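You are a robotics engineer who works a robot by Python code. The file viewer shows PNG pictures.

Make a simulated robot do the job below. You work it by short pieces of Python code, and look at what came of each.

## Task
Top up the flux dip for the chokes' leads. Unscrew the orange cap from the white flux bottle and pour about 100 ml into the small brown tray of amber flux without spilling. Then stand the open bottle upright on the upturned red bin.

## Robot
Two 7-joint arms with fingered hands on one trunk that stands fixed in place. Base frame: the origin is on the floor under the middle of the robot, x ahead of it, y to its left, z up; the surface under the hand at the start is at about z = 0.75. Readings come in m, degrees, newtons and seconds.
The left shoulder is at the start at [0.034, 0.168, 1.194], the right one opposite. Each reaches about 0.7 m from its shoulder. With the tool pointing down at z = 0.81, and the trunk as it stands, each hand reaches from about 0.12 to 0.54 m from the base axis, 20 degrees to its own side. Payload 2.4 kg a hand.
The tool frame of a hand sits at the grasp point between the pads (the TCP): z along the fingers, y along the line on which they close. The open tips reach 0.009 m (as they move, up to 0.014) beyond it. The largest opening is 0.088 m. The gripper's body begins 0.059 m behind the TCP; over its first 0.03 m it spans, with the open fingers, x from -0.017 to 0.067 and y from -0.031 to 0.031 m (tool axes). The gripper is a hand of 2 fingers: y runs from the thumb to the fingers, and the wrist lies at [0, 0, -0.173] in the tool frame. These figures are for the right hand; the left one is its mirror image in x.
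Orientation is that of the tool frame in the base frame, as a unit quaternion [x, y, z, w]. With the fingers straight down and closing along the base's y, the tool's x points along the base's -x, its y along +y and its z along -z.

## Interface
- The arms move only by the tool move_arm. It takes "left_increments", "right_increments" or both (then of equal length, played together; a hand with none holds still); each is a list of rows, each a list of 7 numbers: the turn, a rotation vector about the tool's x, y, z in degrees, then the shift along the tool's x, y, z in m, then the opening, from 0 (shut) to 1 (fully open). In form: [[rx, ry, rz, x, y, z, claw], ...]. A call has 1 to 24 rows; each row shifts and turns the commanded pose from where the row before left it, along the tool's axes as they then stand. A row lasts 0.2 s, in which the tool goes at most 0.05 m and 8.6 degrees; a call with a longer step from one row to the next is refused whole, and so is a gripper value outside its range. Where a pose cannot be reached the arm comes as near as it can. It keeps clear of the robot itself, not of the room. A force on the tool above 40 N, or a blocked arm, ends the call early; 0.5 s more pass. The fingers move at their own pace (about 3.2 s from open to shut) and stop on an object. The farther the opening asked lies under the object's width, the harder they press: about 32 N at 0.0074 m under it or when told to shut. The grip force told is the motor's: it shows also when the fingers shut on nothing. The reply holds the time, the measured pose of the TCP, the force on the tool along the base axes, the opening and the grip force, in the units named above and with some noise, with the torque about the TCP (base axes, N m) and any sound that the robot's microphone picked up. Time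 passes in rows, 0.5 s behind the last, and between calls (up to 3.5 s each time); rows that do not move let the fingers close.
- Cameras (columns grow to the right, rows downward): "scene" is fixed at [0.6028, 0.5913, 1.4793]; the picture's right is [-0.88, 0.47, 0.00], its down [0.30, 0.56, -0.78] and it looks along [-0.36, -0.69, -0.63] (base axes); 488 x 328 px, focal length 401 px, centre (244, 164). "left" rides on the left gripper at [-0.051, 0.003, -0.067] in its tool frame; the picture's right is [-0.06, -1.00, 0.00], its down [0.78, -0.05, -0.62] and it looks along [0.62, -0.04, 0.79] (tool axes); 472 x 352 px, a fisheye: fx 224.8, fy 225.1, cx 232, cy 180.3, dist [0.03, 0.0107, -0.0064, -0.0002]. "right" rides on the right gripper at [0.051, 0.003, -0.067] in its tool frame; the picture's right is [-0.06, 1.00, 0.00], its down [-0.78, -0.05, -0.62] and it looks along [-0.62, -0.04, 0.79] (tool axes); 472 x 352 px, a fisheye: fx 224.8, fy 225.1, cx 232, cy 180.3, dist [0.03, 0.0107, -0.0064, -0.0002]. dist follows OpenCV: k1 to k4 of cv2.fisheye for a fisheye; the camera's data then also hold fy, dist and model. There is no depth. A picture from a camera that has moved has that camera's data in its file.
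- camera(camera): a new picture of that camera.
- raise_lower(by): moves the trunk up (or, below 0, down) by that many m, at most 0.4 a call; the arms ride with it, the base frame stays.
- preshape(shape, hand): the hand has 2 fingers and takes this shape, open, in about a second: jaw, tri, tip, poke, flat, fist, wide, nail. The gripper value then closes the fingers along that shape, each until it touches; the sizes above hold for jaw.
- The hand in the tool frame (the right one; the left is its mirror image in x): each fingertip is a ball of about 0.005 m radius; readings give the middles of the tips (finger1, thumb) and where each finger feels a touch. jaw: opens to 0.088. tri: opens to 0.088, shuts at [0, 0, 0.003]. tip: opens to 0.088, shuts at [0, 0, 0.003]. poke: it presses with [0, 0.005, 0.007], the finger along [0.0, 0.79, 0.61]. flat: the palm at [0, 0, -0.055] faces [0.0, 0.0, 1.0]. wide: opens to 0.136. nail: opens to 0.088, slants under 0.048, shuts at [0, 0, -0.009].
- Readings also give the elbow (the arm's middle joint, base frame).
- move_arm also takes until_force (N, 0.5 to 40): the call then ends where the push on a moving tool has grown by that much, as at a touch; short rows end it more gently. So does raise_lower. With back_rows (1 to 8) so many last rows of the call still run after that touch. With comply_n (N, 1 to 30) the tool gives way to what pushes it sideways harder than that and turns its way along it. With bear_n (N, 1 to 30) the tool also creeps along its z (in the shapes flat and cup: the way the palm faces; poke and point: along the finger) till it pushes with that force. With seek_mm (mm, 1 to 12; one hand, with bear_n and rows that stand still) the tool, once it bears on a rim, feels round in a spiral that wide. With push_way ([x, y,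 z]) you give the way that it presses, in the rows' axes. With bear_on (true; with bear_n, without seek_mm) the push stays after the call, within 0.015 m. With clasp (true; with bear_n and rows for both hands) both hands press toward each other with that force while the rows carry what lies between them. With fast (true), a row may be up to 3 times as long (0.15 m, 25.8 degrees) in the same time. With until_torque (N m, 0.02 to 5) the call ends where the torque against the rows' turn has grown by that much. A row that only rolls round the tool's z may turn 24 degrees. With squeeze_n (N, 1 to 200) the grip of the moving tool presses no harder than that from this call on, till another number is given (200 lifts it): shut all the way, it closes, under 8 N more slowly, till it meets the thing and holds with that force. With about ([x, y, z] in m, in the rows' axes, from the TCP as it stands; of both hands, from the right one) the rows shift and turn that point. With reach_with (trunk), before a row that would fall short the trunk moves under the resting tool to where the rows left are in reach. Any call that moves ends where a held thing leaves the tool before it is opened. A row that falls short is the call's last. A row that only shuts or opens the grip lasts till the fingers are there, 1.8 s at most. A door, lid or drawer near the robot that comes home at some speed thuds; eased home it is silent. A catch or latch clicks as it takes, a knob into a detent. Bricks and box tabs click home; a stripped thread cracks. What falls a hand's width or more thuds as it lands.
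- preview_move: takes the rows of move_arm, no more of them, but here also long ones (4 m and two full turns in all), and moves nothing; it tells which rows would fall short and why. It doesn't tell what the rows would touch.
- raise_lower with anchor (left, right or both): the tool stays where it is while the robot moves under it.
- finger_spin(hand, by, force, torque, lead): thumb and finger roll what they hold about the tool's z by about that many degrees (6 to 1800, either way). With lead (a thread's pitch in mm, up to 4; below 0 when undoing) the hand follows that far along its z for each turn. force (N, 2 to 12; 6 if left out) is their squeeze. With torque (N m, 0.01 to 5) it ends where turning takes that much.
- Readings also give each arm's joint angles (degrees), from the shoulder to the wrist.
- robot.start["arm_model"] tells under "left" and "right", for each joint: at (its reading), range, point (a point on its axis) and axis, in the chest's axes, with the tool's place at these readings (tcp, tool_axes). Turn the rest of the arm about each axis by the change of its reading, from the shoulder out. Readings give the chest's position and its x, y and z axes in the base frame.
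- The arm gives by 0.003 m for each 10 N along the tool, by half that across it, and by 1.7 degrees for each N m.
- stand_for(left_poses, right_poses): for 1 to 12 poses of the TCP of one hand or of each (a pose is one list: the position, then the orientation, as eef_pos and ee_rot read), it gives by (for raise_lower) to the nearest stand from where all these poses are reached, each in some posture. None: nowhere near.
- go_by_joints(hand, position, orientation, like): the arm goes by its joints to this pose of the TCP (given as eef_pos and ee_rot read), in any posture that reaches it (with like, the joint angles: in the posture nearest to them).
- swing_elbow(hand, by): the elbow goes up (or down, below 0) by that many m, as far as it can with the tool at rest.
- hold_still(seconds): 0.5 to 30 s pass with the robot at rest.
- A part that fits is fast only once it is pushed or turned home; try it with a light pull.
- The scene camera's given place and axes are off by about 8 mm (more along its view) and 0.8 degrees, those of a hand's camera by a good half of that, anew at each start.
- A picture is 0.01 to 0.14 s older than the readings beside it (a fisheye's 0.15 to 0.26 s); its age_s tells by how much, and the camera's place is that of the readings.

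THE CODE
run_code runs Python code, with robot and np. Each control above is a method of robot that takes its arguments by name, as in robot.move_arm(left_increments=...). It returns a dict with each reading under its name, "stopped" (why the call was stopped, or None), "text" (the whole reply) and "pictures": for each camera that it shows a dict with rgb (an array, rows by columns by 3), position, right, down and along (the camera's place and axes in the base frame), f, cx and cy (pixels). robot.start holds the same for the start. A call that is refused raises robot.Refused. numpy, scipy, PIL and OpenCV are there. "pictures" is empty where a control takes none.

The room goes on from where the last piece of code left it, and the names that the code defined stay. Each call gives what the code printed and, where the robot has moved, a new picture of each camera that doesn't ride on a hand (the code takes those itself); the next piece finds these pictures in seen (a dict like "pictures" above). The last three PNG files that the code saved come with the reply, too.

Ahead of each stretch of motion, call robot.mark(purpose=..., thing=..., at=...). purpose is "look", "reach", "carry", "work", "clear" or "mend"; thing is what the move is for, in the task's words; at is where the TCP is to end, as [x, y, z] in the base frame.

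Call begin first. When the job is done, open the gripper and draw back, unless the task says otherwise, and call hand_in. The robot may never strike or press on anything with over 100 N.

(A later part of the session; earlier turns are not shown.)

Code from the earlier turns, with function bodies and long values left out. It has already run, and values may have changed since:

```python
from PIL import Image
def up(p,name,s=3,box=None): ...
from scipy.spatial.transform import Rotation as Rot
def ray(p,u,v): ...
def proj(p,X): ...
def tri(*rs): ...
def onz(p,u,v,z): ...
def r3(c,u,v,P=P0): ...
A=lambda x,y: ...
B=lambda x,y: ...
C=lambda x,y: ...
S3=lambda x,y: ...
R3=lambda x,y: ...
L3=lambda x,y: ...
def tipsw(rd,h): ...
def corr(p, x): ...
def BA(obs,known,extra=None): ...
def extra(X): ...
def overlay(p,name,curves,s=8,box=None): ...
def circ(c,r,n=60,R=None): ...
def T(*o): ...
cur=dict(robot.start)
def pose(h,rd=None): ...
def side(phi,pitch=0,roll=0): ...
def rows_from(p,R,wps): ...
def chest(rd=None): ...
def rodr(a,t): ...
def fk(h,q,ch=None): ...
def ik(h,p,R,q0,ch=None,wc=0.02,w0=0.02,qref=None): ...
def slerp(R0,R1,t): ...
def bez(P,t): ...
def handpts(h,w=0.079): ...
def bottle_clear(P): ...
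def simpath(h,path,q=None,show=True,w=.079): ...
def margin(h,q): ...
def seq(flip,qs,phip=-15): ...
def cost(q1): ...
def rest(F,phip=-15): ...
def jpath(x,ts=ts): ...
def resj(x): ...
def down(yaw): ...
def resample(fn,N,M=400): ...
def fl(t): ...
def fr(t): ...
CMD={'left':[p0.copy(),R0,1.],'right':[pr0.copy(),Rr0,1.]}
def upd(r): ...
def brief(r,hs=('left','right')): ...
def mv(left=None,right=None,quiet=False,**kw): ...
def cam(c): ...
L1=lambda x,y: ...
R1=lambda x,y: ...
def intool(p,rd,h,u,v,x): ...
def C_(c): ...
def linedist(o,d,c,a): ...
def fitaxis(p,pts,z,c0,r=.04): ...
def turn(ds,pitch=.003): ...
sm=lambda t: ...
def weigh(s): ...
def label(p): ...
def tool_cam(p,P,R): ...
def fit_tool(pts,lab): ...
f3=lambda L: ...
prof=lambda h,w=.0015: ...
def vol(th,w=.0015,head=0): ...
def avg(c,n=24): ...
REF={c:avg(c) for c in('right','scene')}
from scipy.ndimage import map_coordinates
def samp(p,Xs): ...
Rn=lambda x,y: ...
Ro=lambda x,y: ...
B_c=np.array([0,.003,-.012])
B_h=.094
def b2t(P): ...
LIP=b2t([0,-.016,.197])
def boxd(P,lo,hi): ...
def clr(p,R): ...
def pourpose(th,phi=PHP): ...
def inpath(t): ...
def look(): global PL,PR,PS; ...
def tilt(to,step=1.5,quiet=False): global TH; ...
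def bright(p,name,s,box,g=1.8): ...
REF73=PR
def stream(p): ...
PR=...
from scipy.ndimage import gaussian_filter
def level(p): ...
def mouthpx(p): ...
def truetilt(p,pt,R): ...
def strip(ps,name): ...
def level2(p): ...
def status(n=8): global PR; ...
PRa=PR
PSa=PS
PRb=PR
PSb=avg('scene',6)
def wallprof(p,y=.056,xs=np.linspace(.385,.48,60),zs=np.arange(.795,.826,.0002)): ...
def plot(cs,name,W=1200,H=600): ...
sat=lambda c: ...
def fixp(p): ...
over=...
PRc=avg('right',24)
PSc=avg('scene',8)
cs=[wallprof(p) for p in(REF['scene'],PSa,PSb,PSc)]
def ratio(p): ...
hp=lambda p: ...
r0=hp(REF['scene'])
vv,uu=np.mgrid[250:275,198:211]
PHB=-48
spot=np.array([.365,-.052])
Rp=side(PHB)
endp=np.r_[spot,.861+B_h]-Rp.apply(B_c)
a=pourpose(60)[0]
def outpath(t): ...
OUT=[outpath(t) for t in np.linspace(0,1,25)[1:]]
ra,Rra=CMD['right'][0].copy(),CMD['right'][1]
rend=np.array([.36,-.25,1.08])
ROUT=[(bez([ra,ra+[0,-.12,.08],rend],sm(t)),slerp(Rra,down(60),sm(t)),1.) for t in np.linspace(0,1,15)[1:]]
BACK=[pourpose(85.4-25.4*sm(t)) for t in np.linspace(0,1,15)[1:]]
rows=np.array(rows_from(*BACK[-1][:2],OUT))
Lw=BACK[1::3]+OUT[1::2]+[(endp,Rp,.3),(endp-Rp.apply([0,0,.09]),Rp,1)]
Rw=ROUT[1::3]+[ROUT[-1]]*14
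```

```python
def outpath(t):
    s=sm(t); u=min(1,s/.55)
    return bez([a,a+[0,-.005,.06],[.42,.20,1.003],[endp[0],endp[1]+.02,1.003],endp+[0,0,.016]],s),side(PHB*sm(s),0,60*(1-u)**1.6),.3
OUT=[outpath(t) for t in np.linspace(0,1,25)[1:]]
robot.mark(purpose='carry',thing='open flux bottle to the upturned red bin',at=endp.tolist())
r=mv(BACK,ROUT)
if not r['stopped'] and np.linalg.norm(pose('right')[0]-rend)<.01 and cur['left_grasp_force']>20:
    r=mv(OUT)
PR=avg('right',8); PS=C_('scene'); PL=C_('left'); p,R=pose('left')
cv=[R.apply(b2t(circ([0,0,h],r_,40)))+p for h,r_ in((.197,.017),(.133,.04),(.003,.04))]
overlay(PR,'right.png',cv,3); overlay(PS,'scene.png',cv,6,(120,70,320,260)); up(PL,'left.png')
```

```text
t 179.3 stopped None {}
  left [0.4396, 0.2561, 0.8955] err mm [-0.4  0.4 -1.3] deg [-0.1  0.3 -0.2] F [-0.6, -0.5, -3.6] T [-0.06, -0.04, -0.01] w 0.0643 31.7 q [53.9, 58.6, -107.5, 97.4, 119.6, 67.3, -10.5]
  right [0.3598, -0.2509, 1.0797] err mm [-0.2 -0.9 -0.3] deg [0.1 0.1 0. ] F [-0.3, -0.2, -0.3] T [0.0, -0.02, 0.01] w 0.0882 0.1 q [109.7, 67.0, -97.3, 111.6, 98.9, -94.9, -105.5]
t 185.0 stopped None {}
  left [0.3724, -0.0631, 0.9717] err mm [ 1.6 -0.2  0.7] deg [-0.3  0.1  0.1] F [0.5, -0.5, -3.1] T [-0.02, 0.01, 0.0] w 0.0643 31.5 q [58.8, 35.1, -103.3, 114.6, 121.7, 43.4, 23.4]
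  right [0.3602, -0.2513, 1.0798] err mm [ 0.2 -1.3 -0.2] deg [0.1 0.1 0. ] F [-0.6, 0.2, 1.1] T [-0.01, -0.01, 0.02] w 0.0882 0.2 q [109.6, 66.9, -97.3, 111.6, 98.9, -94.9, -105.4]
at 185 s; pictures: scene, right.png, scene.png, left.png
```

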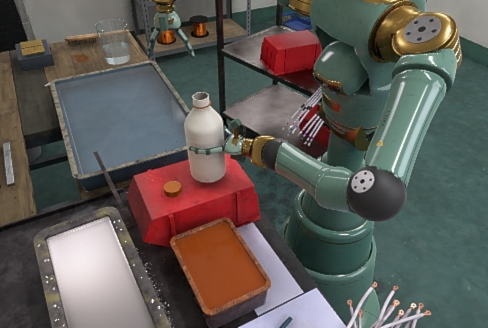

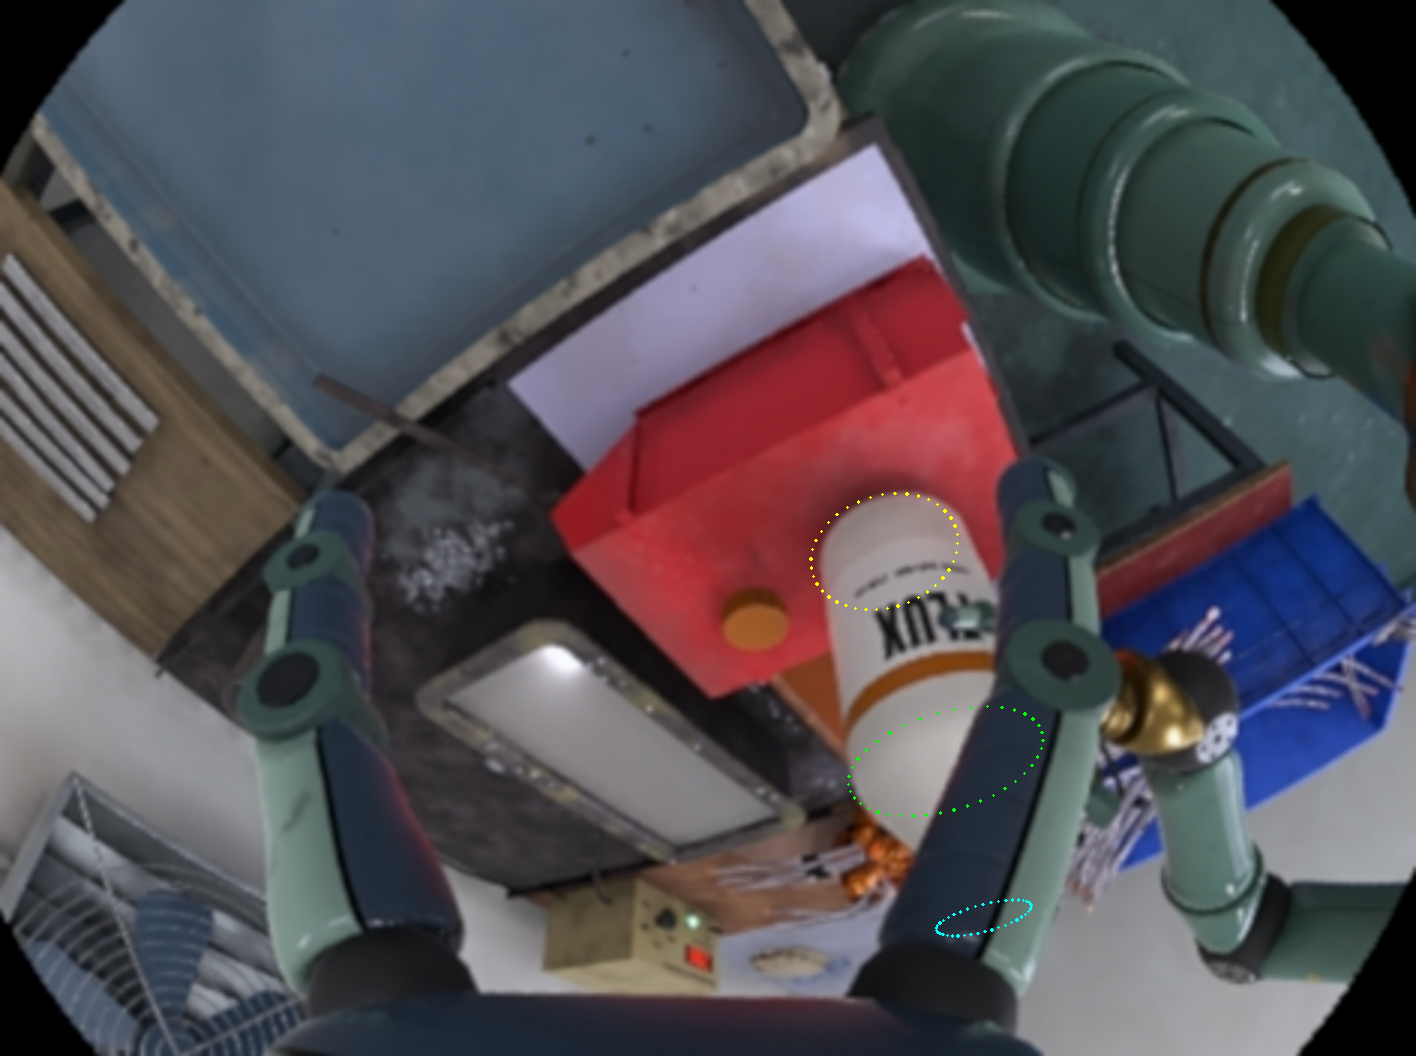

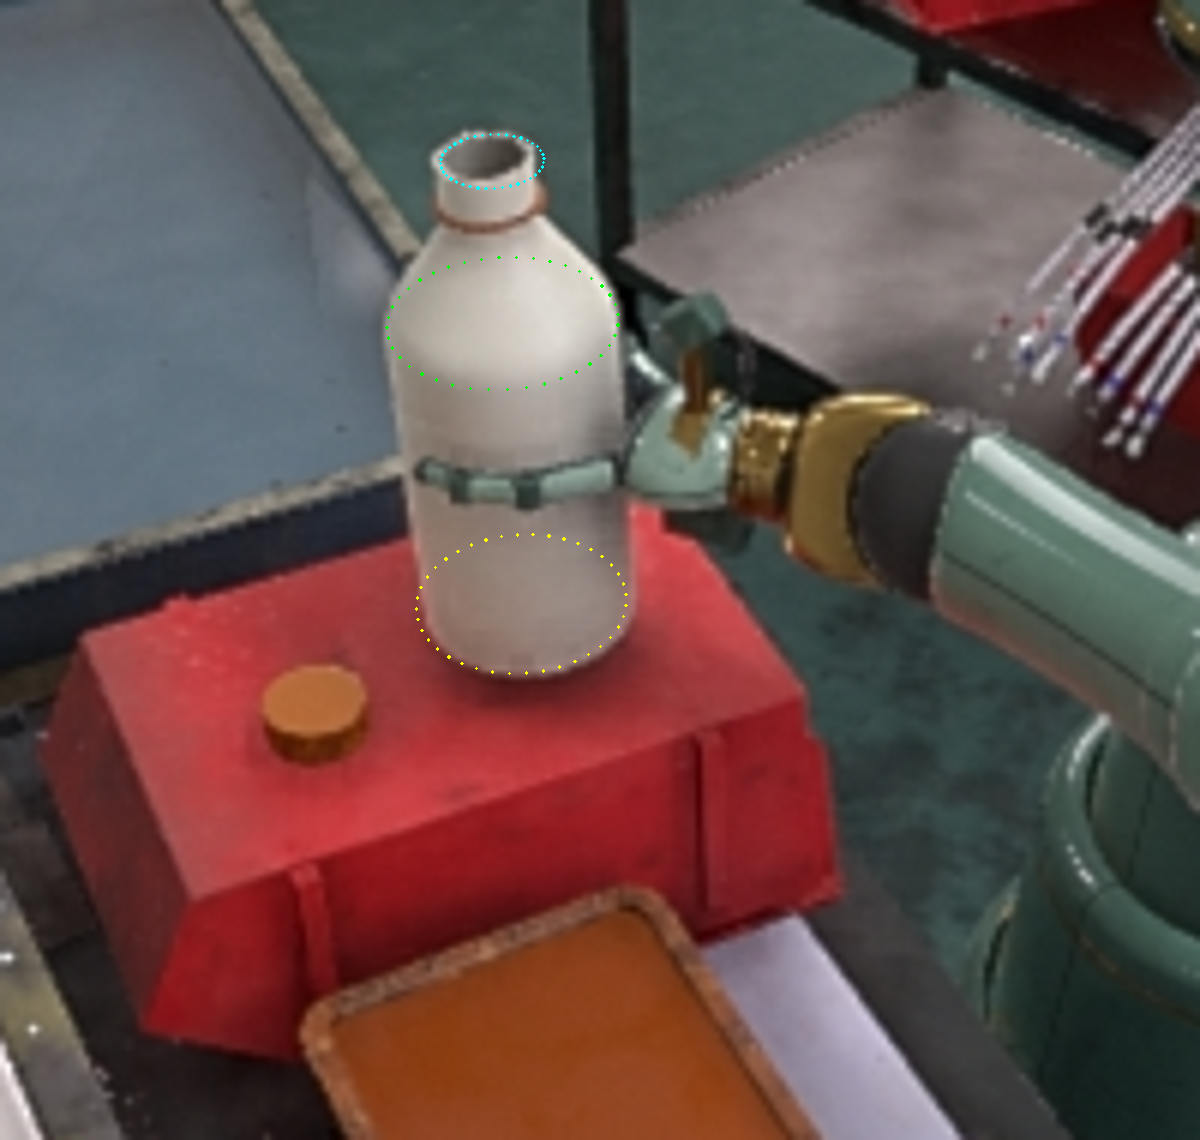

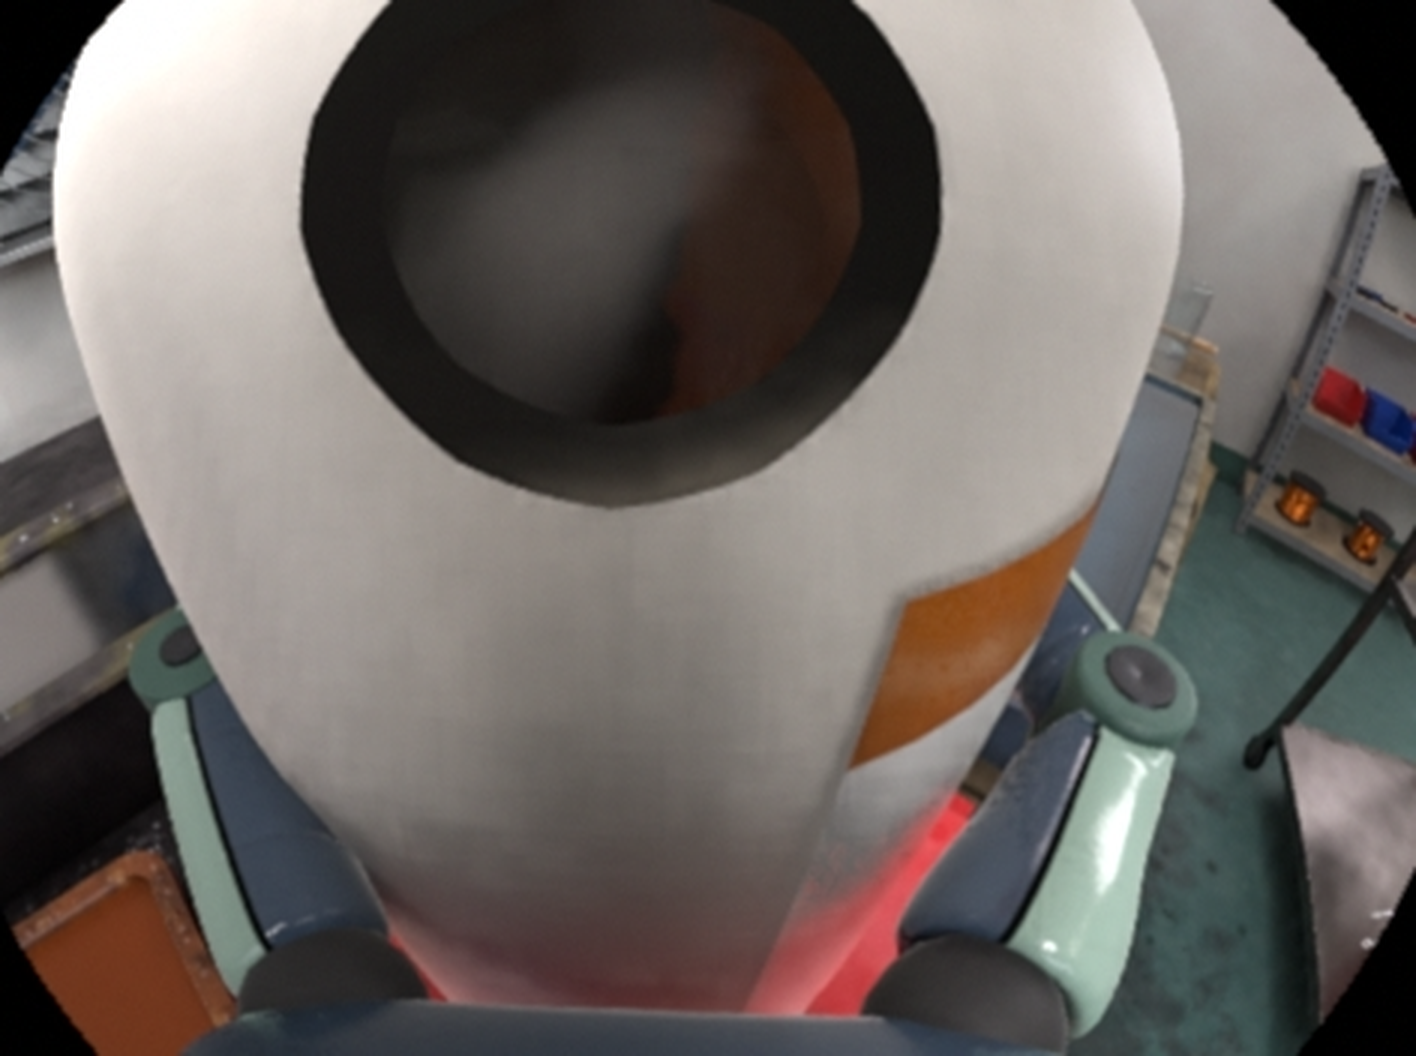

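```python
robot.mark(purpose='carry',thing='open flux bottle onto the upturned red bin',at=endp.tolist())
a=CMD['left'][0].copy(); Rp2=Rot.from_rotvec(np.radians(1.4)*np.array([-.47,-.88,0]))*Rp
dz=[.003,.006,.009,.011,.0125]+list(np.arange(.0135,.0235,.001))
w=[(a-[0,0,z],slerp(Rp,Rp2,min(1,(i+1)/4)),.3) for i,z in enumerate(dz)]
r=mv(w,until_force=2.5)
weigh(1)
PS=C_('scene'); up(PS,'scene.png',6,(120,70,320,260)); up(avg('right',8),'right.png',6,(200,110,400,310))
```

```text
t 187.7 stopped stopped in row 11 (left hand): the force on the tool changed by as much as was asked; the commanded pose now lies on the row's line, as far along as the tool got {}
  left [0.3706, -0.0625, 0.9559] err mm [0. 0. 0.] deg [0. 0. 0.] F [0.8, -0.6, -1.6] T [-0.12, 0.01, -0.04] w 0.0642 31.9 q [56.1, 34.3, -103.2, 110.9, 115.1, 42.9, 27.3]
  right [0.3602, -0.2512, 1.0798] err mm [ 0.2 -1.2 -0.2] deg [0.1 0.1 0. ] F [0.4, -0.2, 0.1] T [0.02, 0.01, 0.01] w 0.0882 0.1 q [109.6, 66.9, -97.3, 111.5, 98.9, -94.9, -105.4]
weigh 1 t 188.7 [0.38, 0.16, -0.61] [0.25, 0.12, -0.02] [-0.03, 0.02, -0.01] 32.3 [[0.0004, 0.0424, -0.0037], [-0.0006, -0.0344, -0.0054]] {}
at 189 s; pictures: scene, scene.png, right.png
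```

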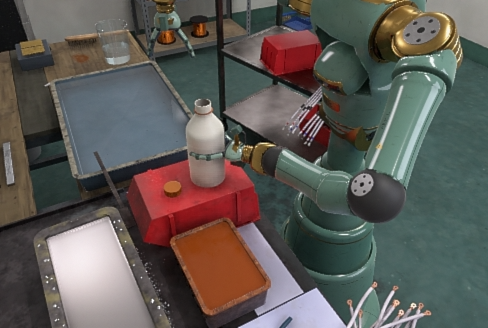

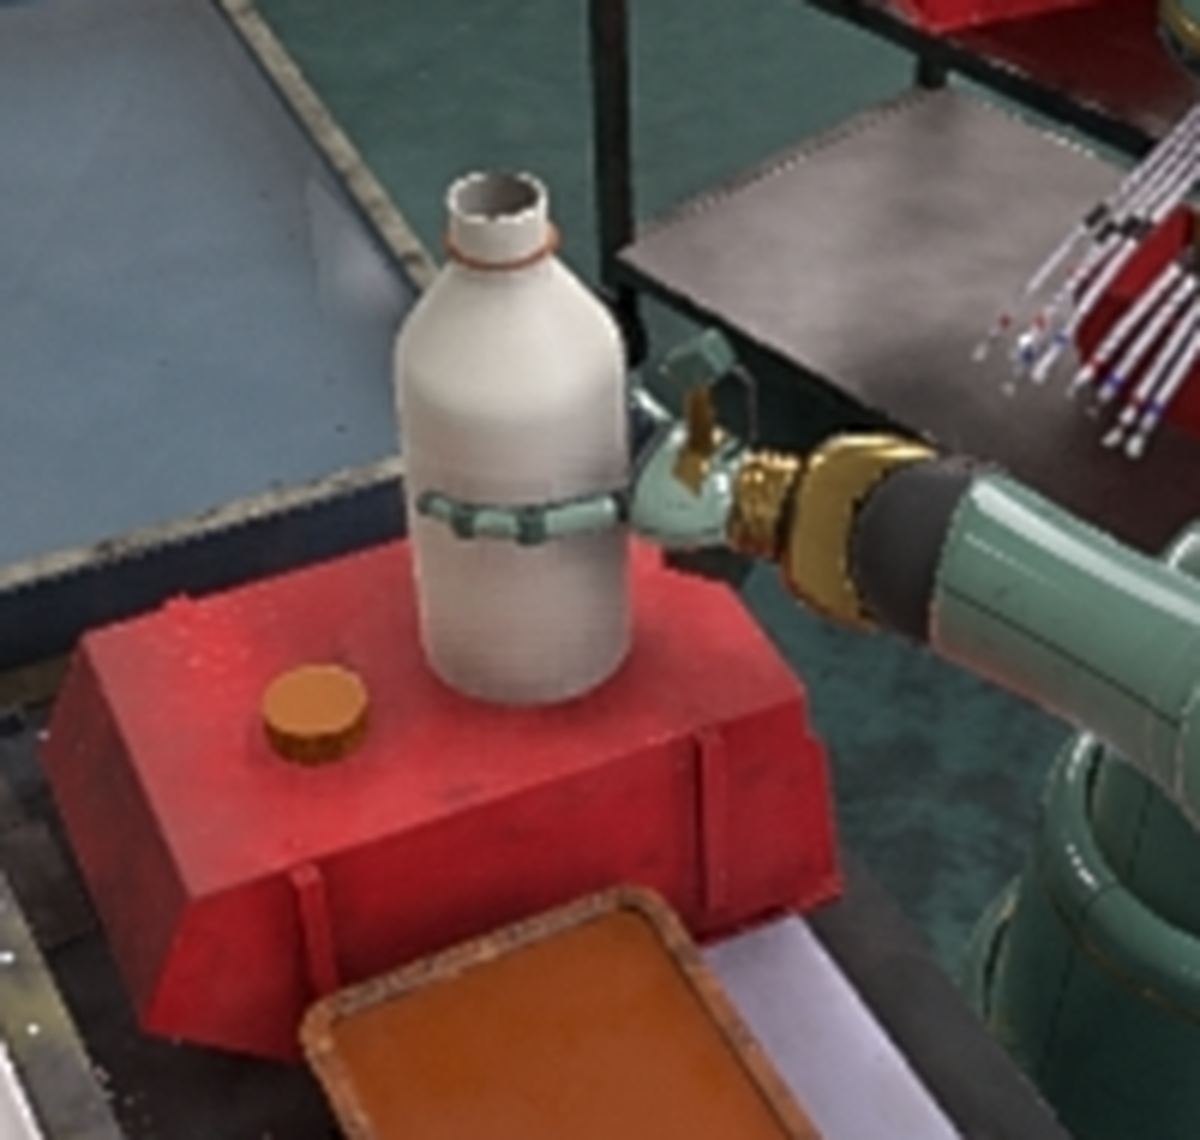

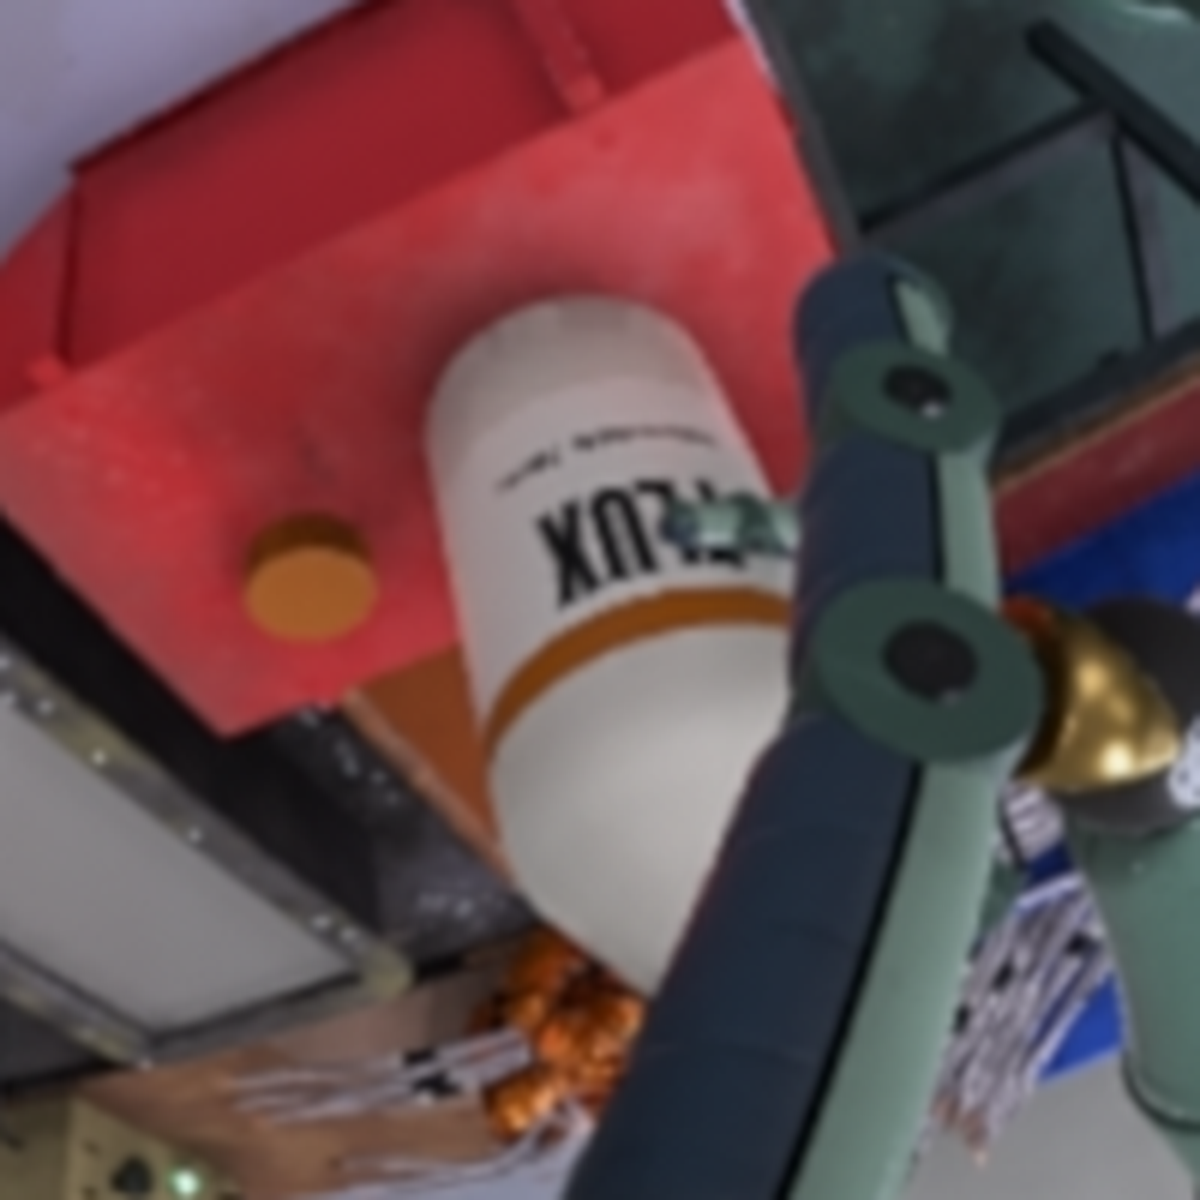

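```python
CMD['left']=[np.array([endp[0],endp[1],.9555]),Rp2,.3]
a=CMD['left'][0].copy()
w=[(a+Rp2.apply([0,y,-z]),Rp2,g) for y,z,g in[(.0003,.0003,.66),(.0015,.002,.68),(.003,.0045,.72),(.004,.007,.78),(.004,.009,.85),(.004,.011,.92)]]
b=w[-1][0]; fin=b-Rp2.apply([0,0,.11])+[.015,.06,.015]
w2=[(bez([b,b-Rp2.apply([0,0,.09]),fin],sm(t)),Rp2,1.) for t in np.linspace(0,1,11)[1:]]
pv=robot.preview_move(left_increments=rows_from(a,Rp2,w+w2)); print(pv['text'],fin)
if 'every row' in pv['text']:
    robot.mark(purpose='clear',thing='white flux bottle',at=fin.tolist())
    r=mv(w); print(r.get('left_touch'),r['left_fingertips'])
    if r['left_width']>.1 and r['left_grasp_force']<3:
        r=mv(w2)
PS=C_('scene'); up(PS,'scene.png',3); PR=avg('right',8); up(PR,'right.png',3); PL=C_('left'); up(PL,'left.png')
```

```text
every row is in reach
left fingertips at the last pose, as now bent (base frame): [[0.34, 0.117, 0.968], [0.282, 0.065, 0.967]] [0.308 0.09  0.968]
t 190.8 stopped None {}
  left [0.3658, -0.0507, 0.9567] err mm [-0.6  1.4  1.4] deg [ 0.3 -0.  -0.1] F [-0.6, 0.6, 0.1] T [0.0, 0.0, 0.03] w 0.1233 0.1 q [55.8, 36.8, -103.4, 112.7, 113.8, 42.6, 27.9]
  right [0.3601, -0.2512, 1.0799] err mm [ 0.1 -1.2 -0.1] deg [0.1 0.1 0. ] F [0.4, -0.5, 0.1] T [-0.01, 0.03, 0.0] w 0.0882 0.1 q [109.6, 66.9, -97.3, 111.5, 98.9, -94.8, -105.4]
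None [[-0.0002, 0.0672, -0.0077], [0.0002, -0.0665, -0.0093]]
t 193.8 stopped None {}
  left [0.3077, 0.0902, 0.9666] err mm [-0.1  0.5 -1.2] deg [ 0.2  0.  -0.2] F [0.2, 0.1, -0.8] T [0.04, 0.04, 0.03] w 0.1359 0.1 q [54.9, 69.0, -110.1, 126.9, 83.2, 41.6, 52.6]
  right [0.3602, -0.2505, 1.08] err mm [ 0.2 -0.5  0. ] deg [0.1 0.1 0. ] F [-0.8, 0.2, 0.8] T [0.01, 0.03, 0.04] w 0.0882 0.1 q [109.6, 66.8, -97.3, 111.4, 98.9, -94.9, -105.5]
at 194 s; pictures: scene, scene.png, right.png, left.png
```

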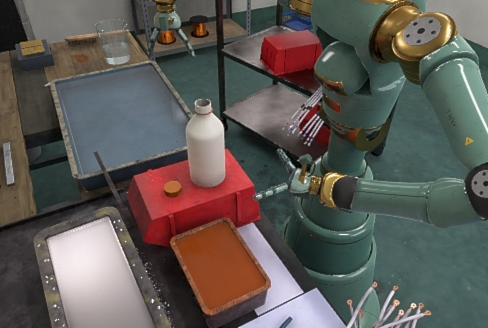

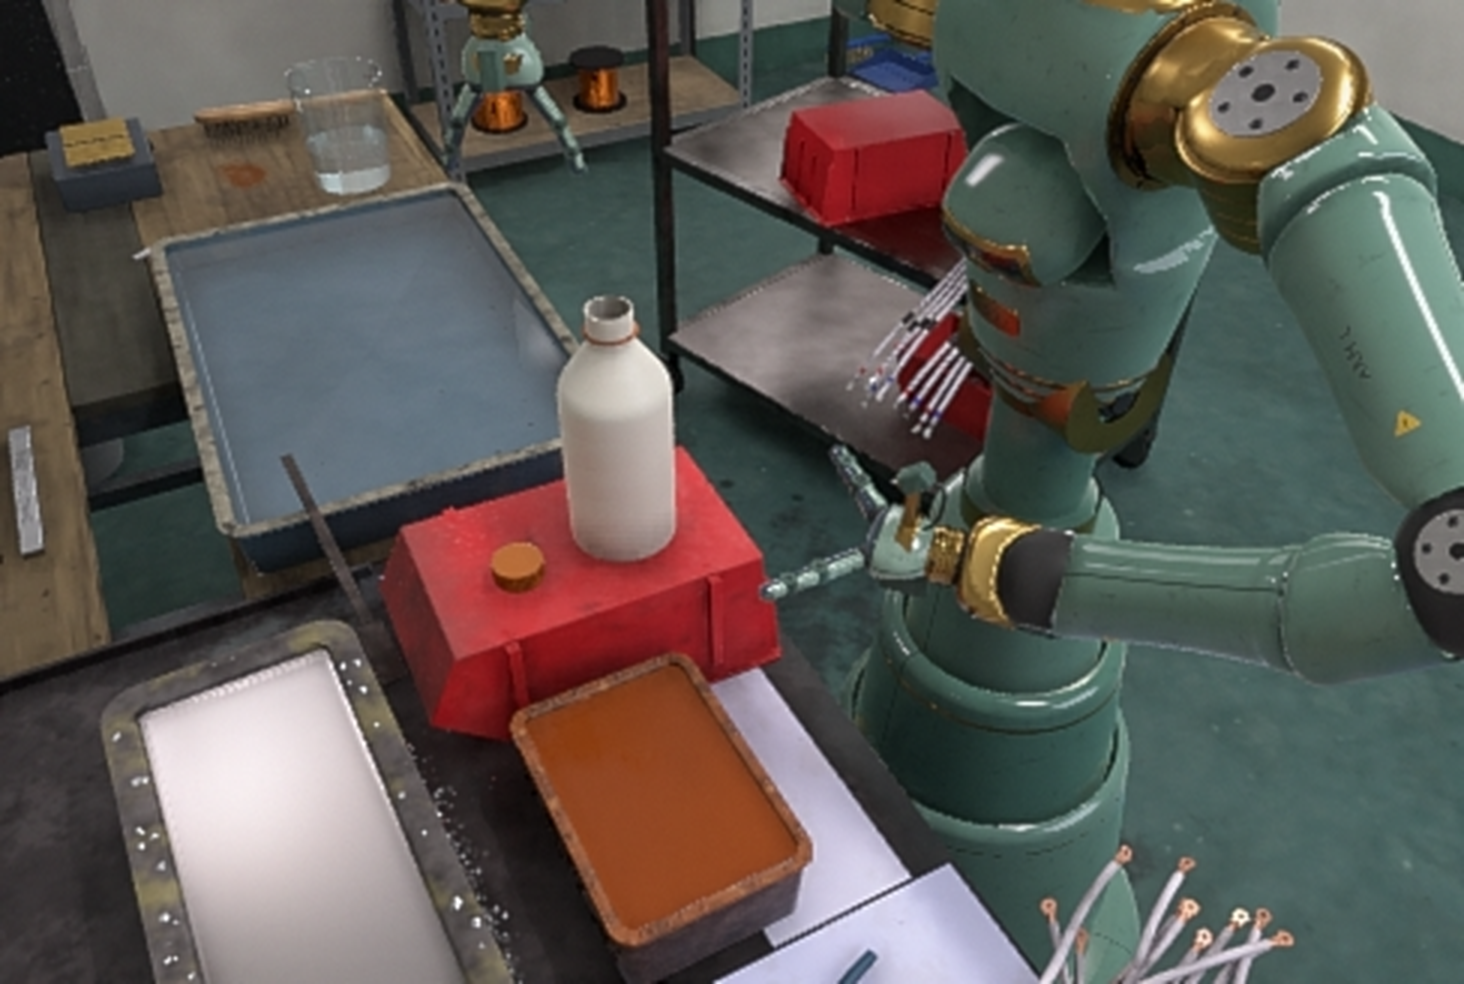

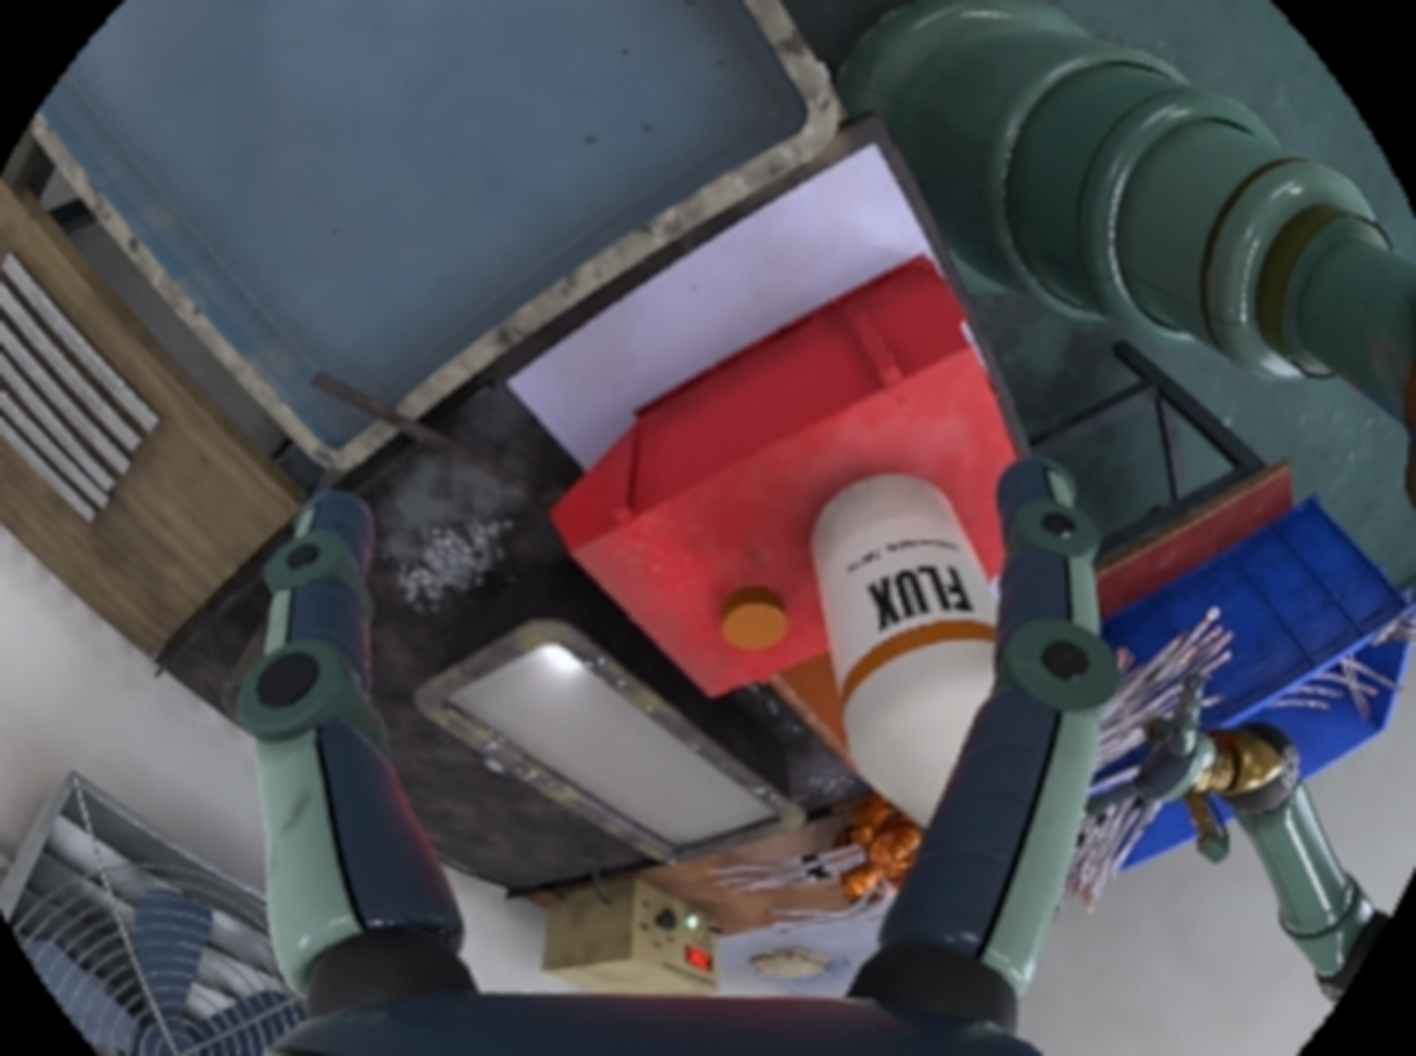

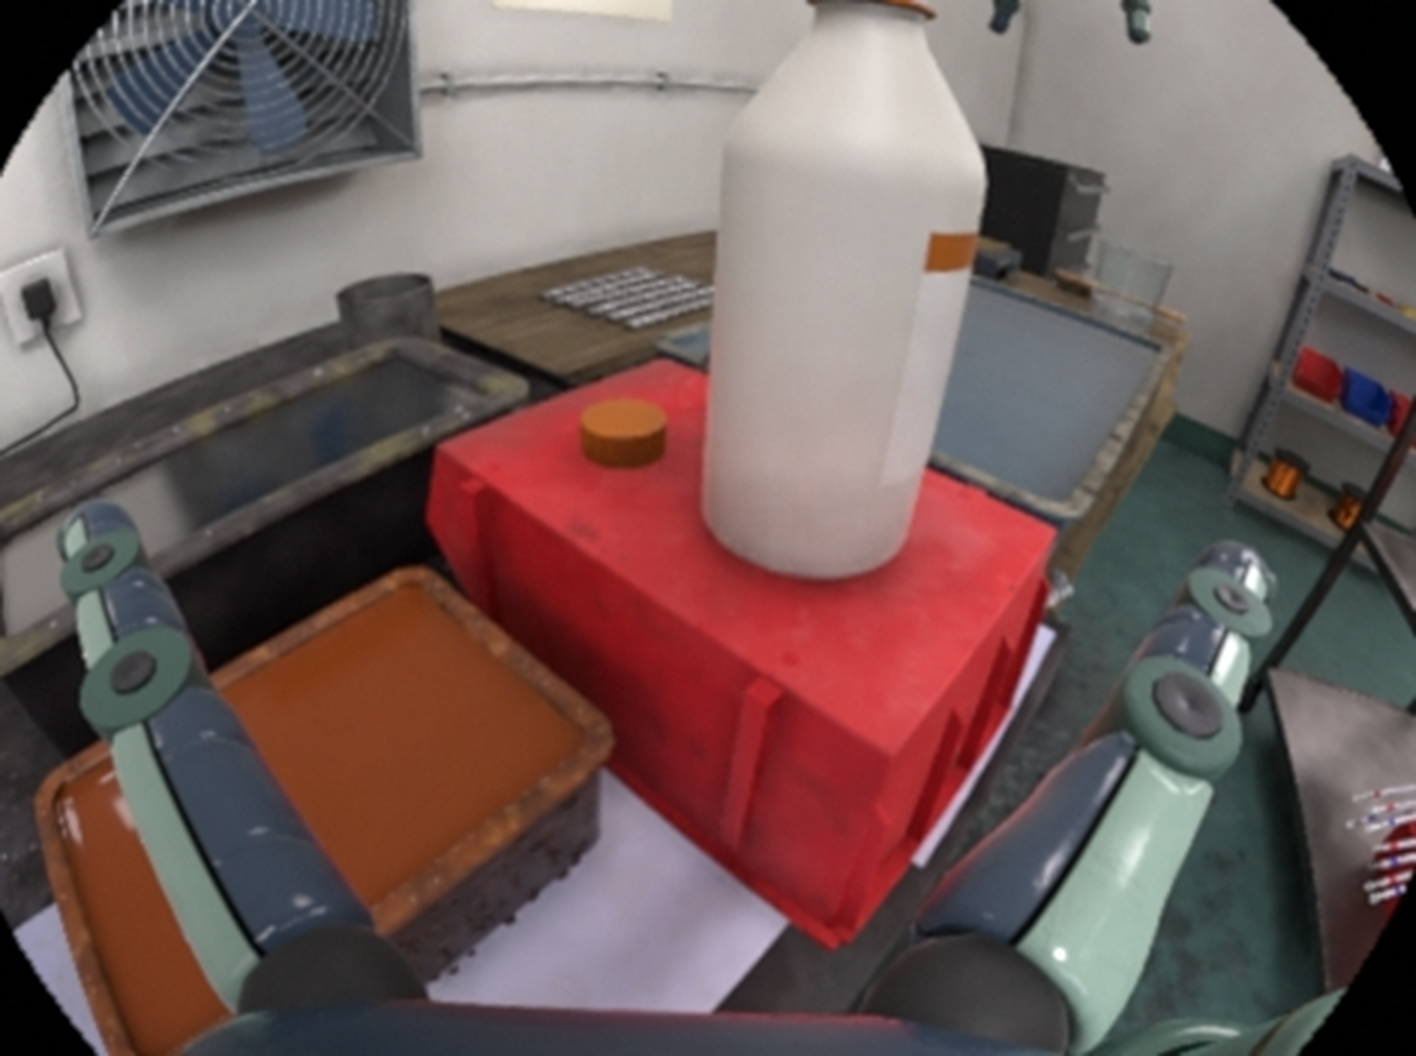

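Request:
hand_in()

```text
Handed in.
```

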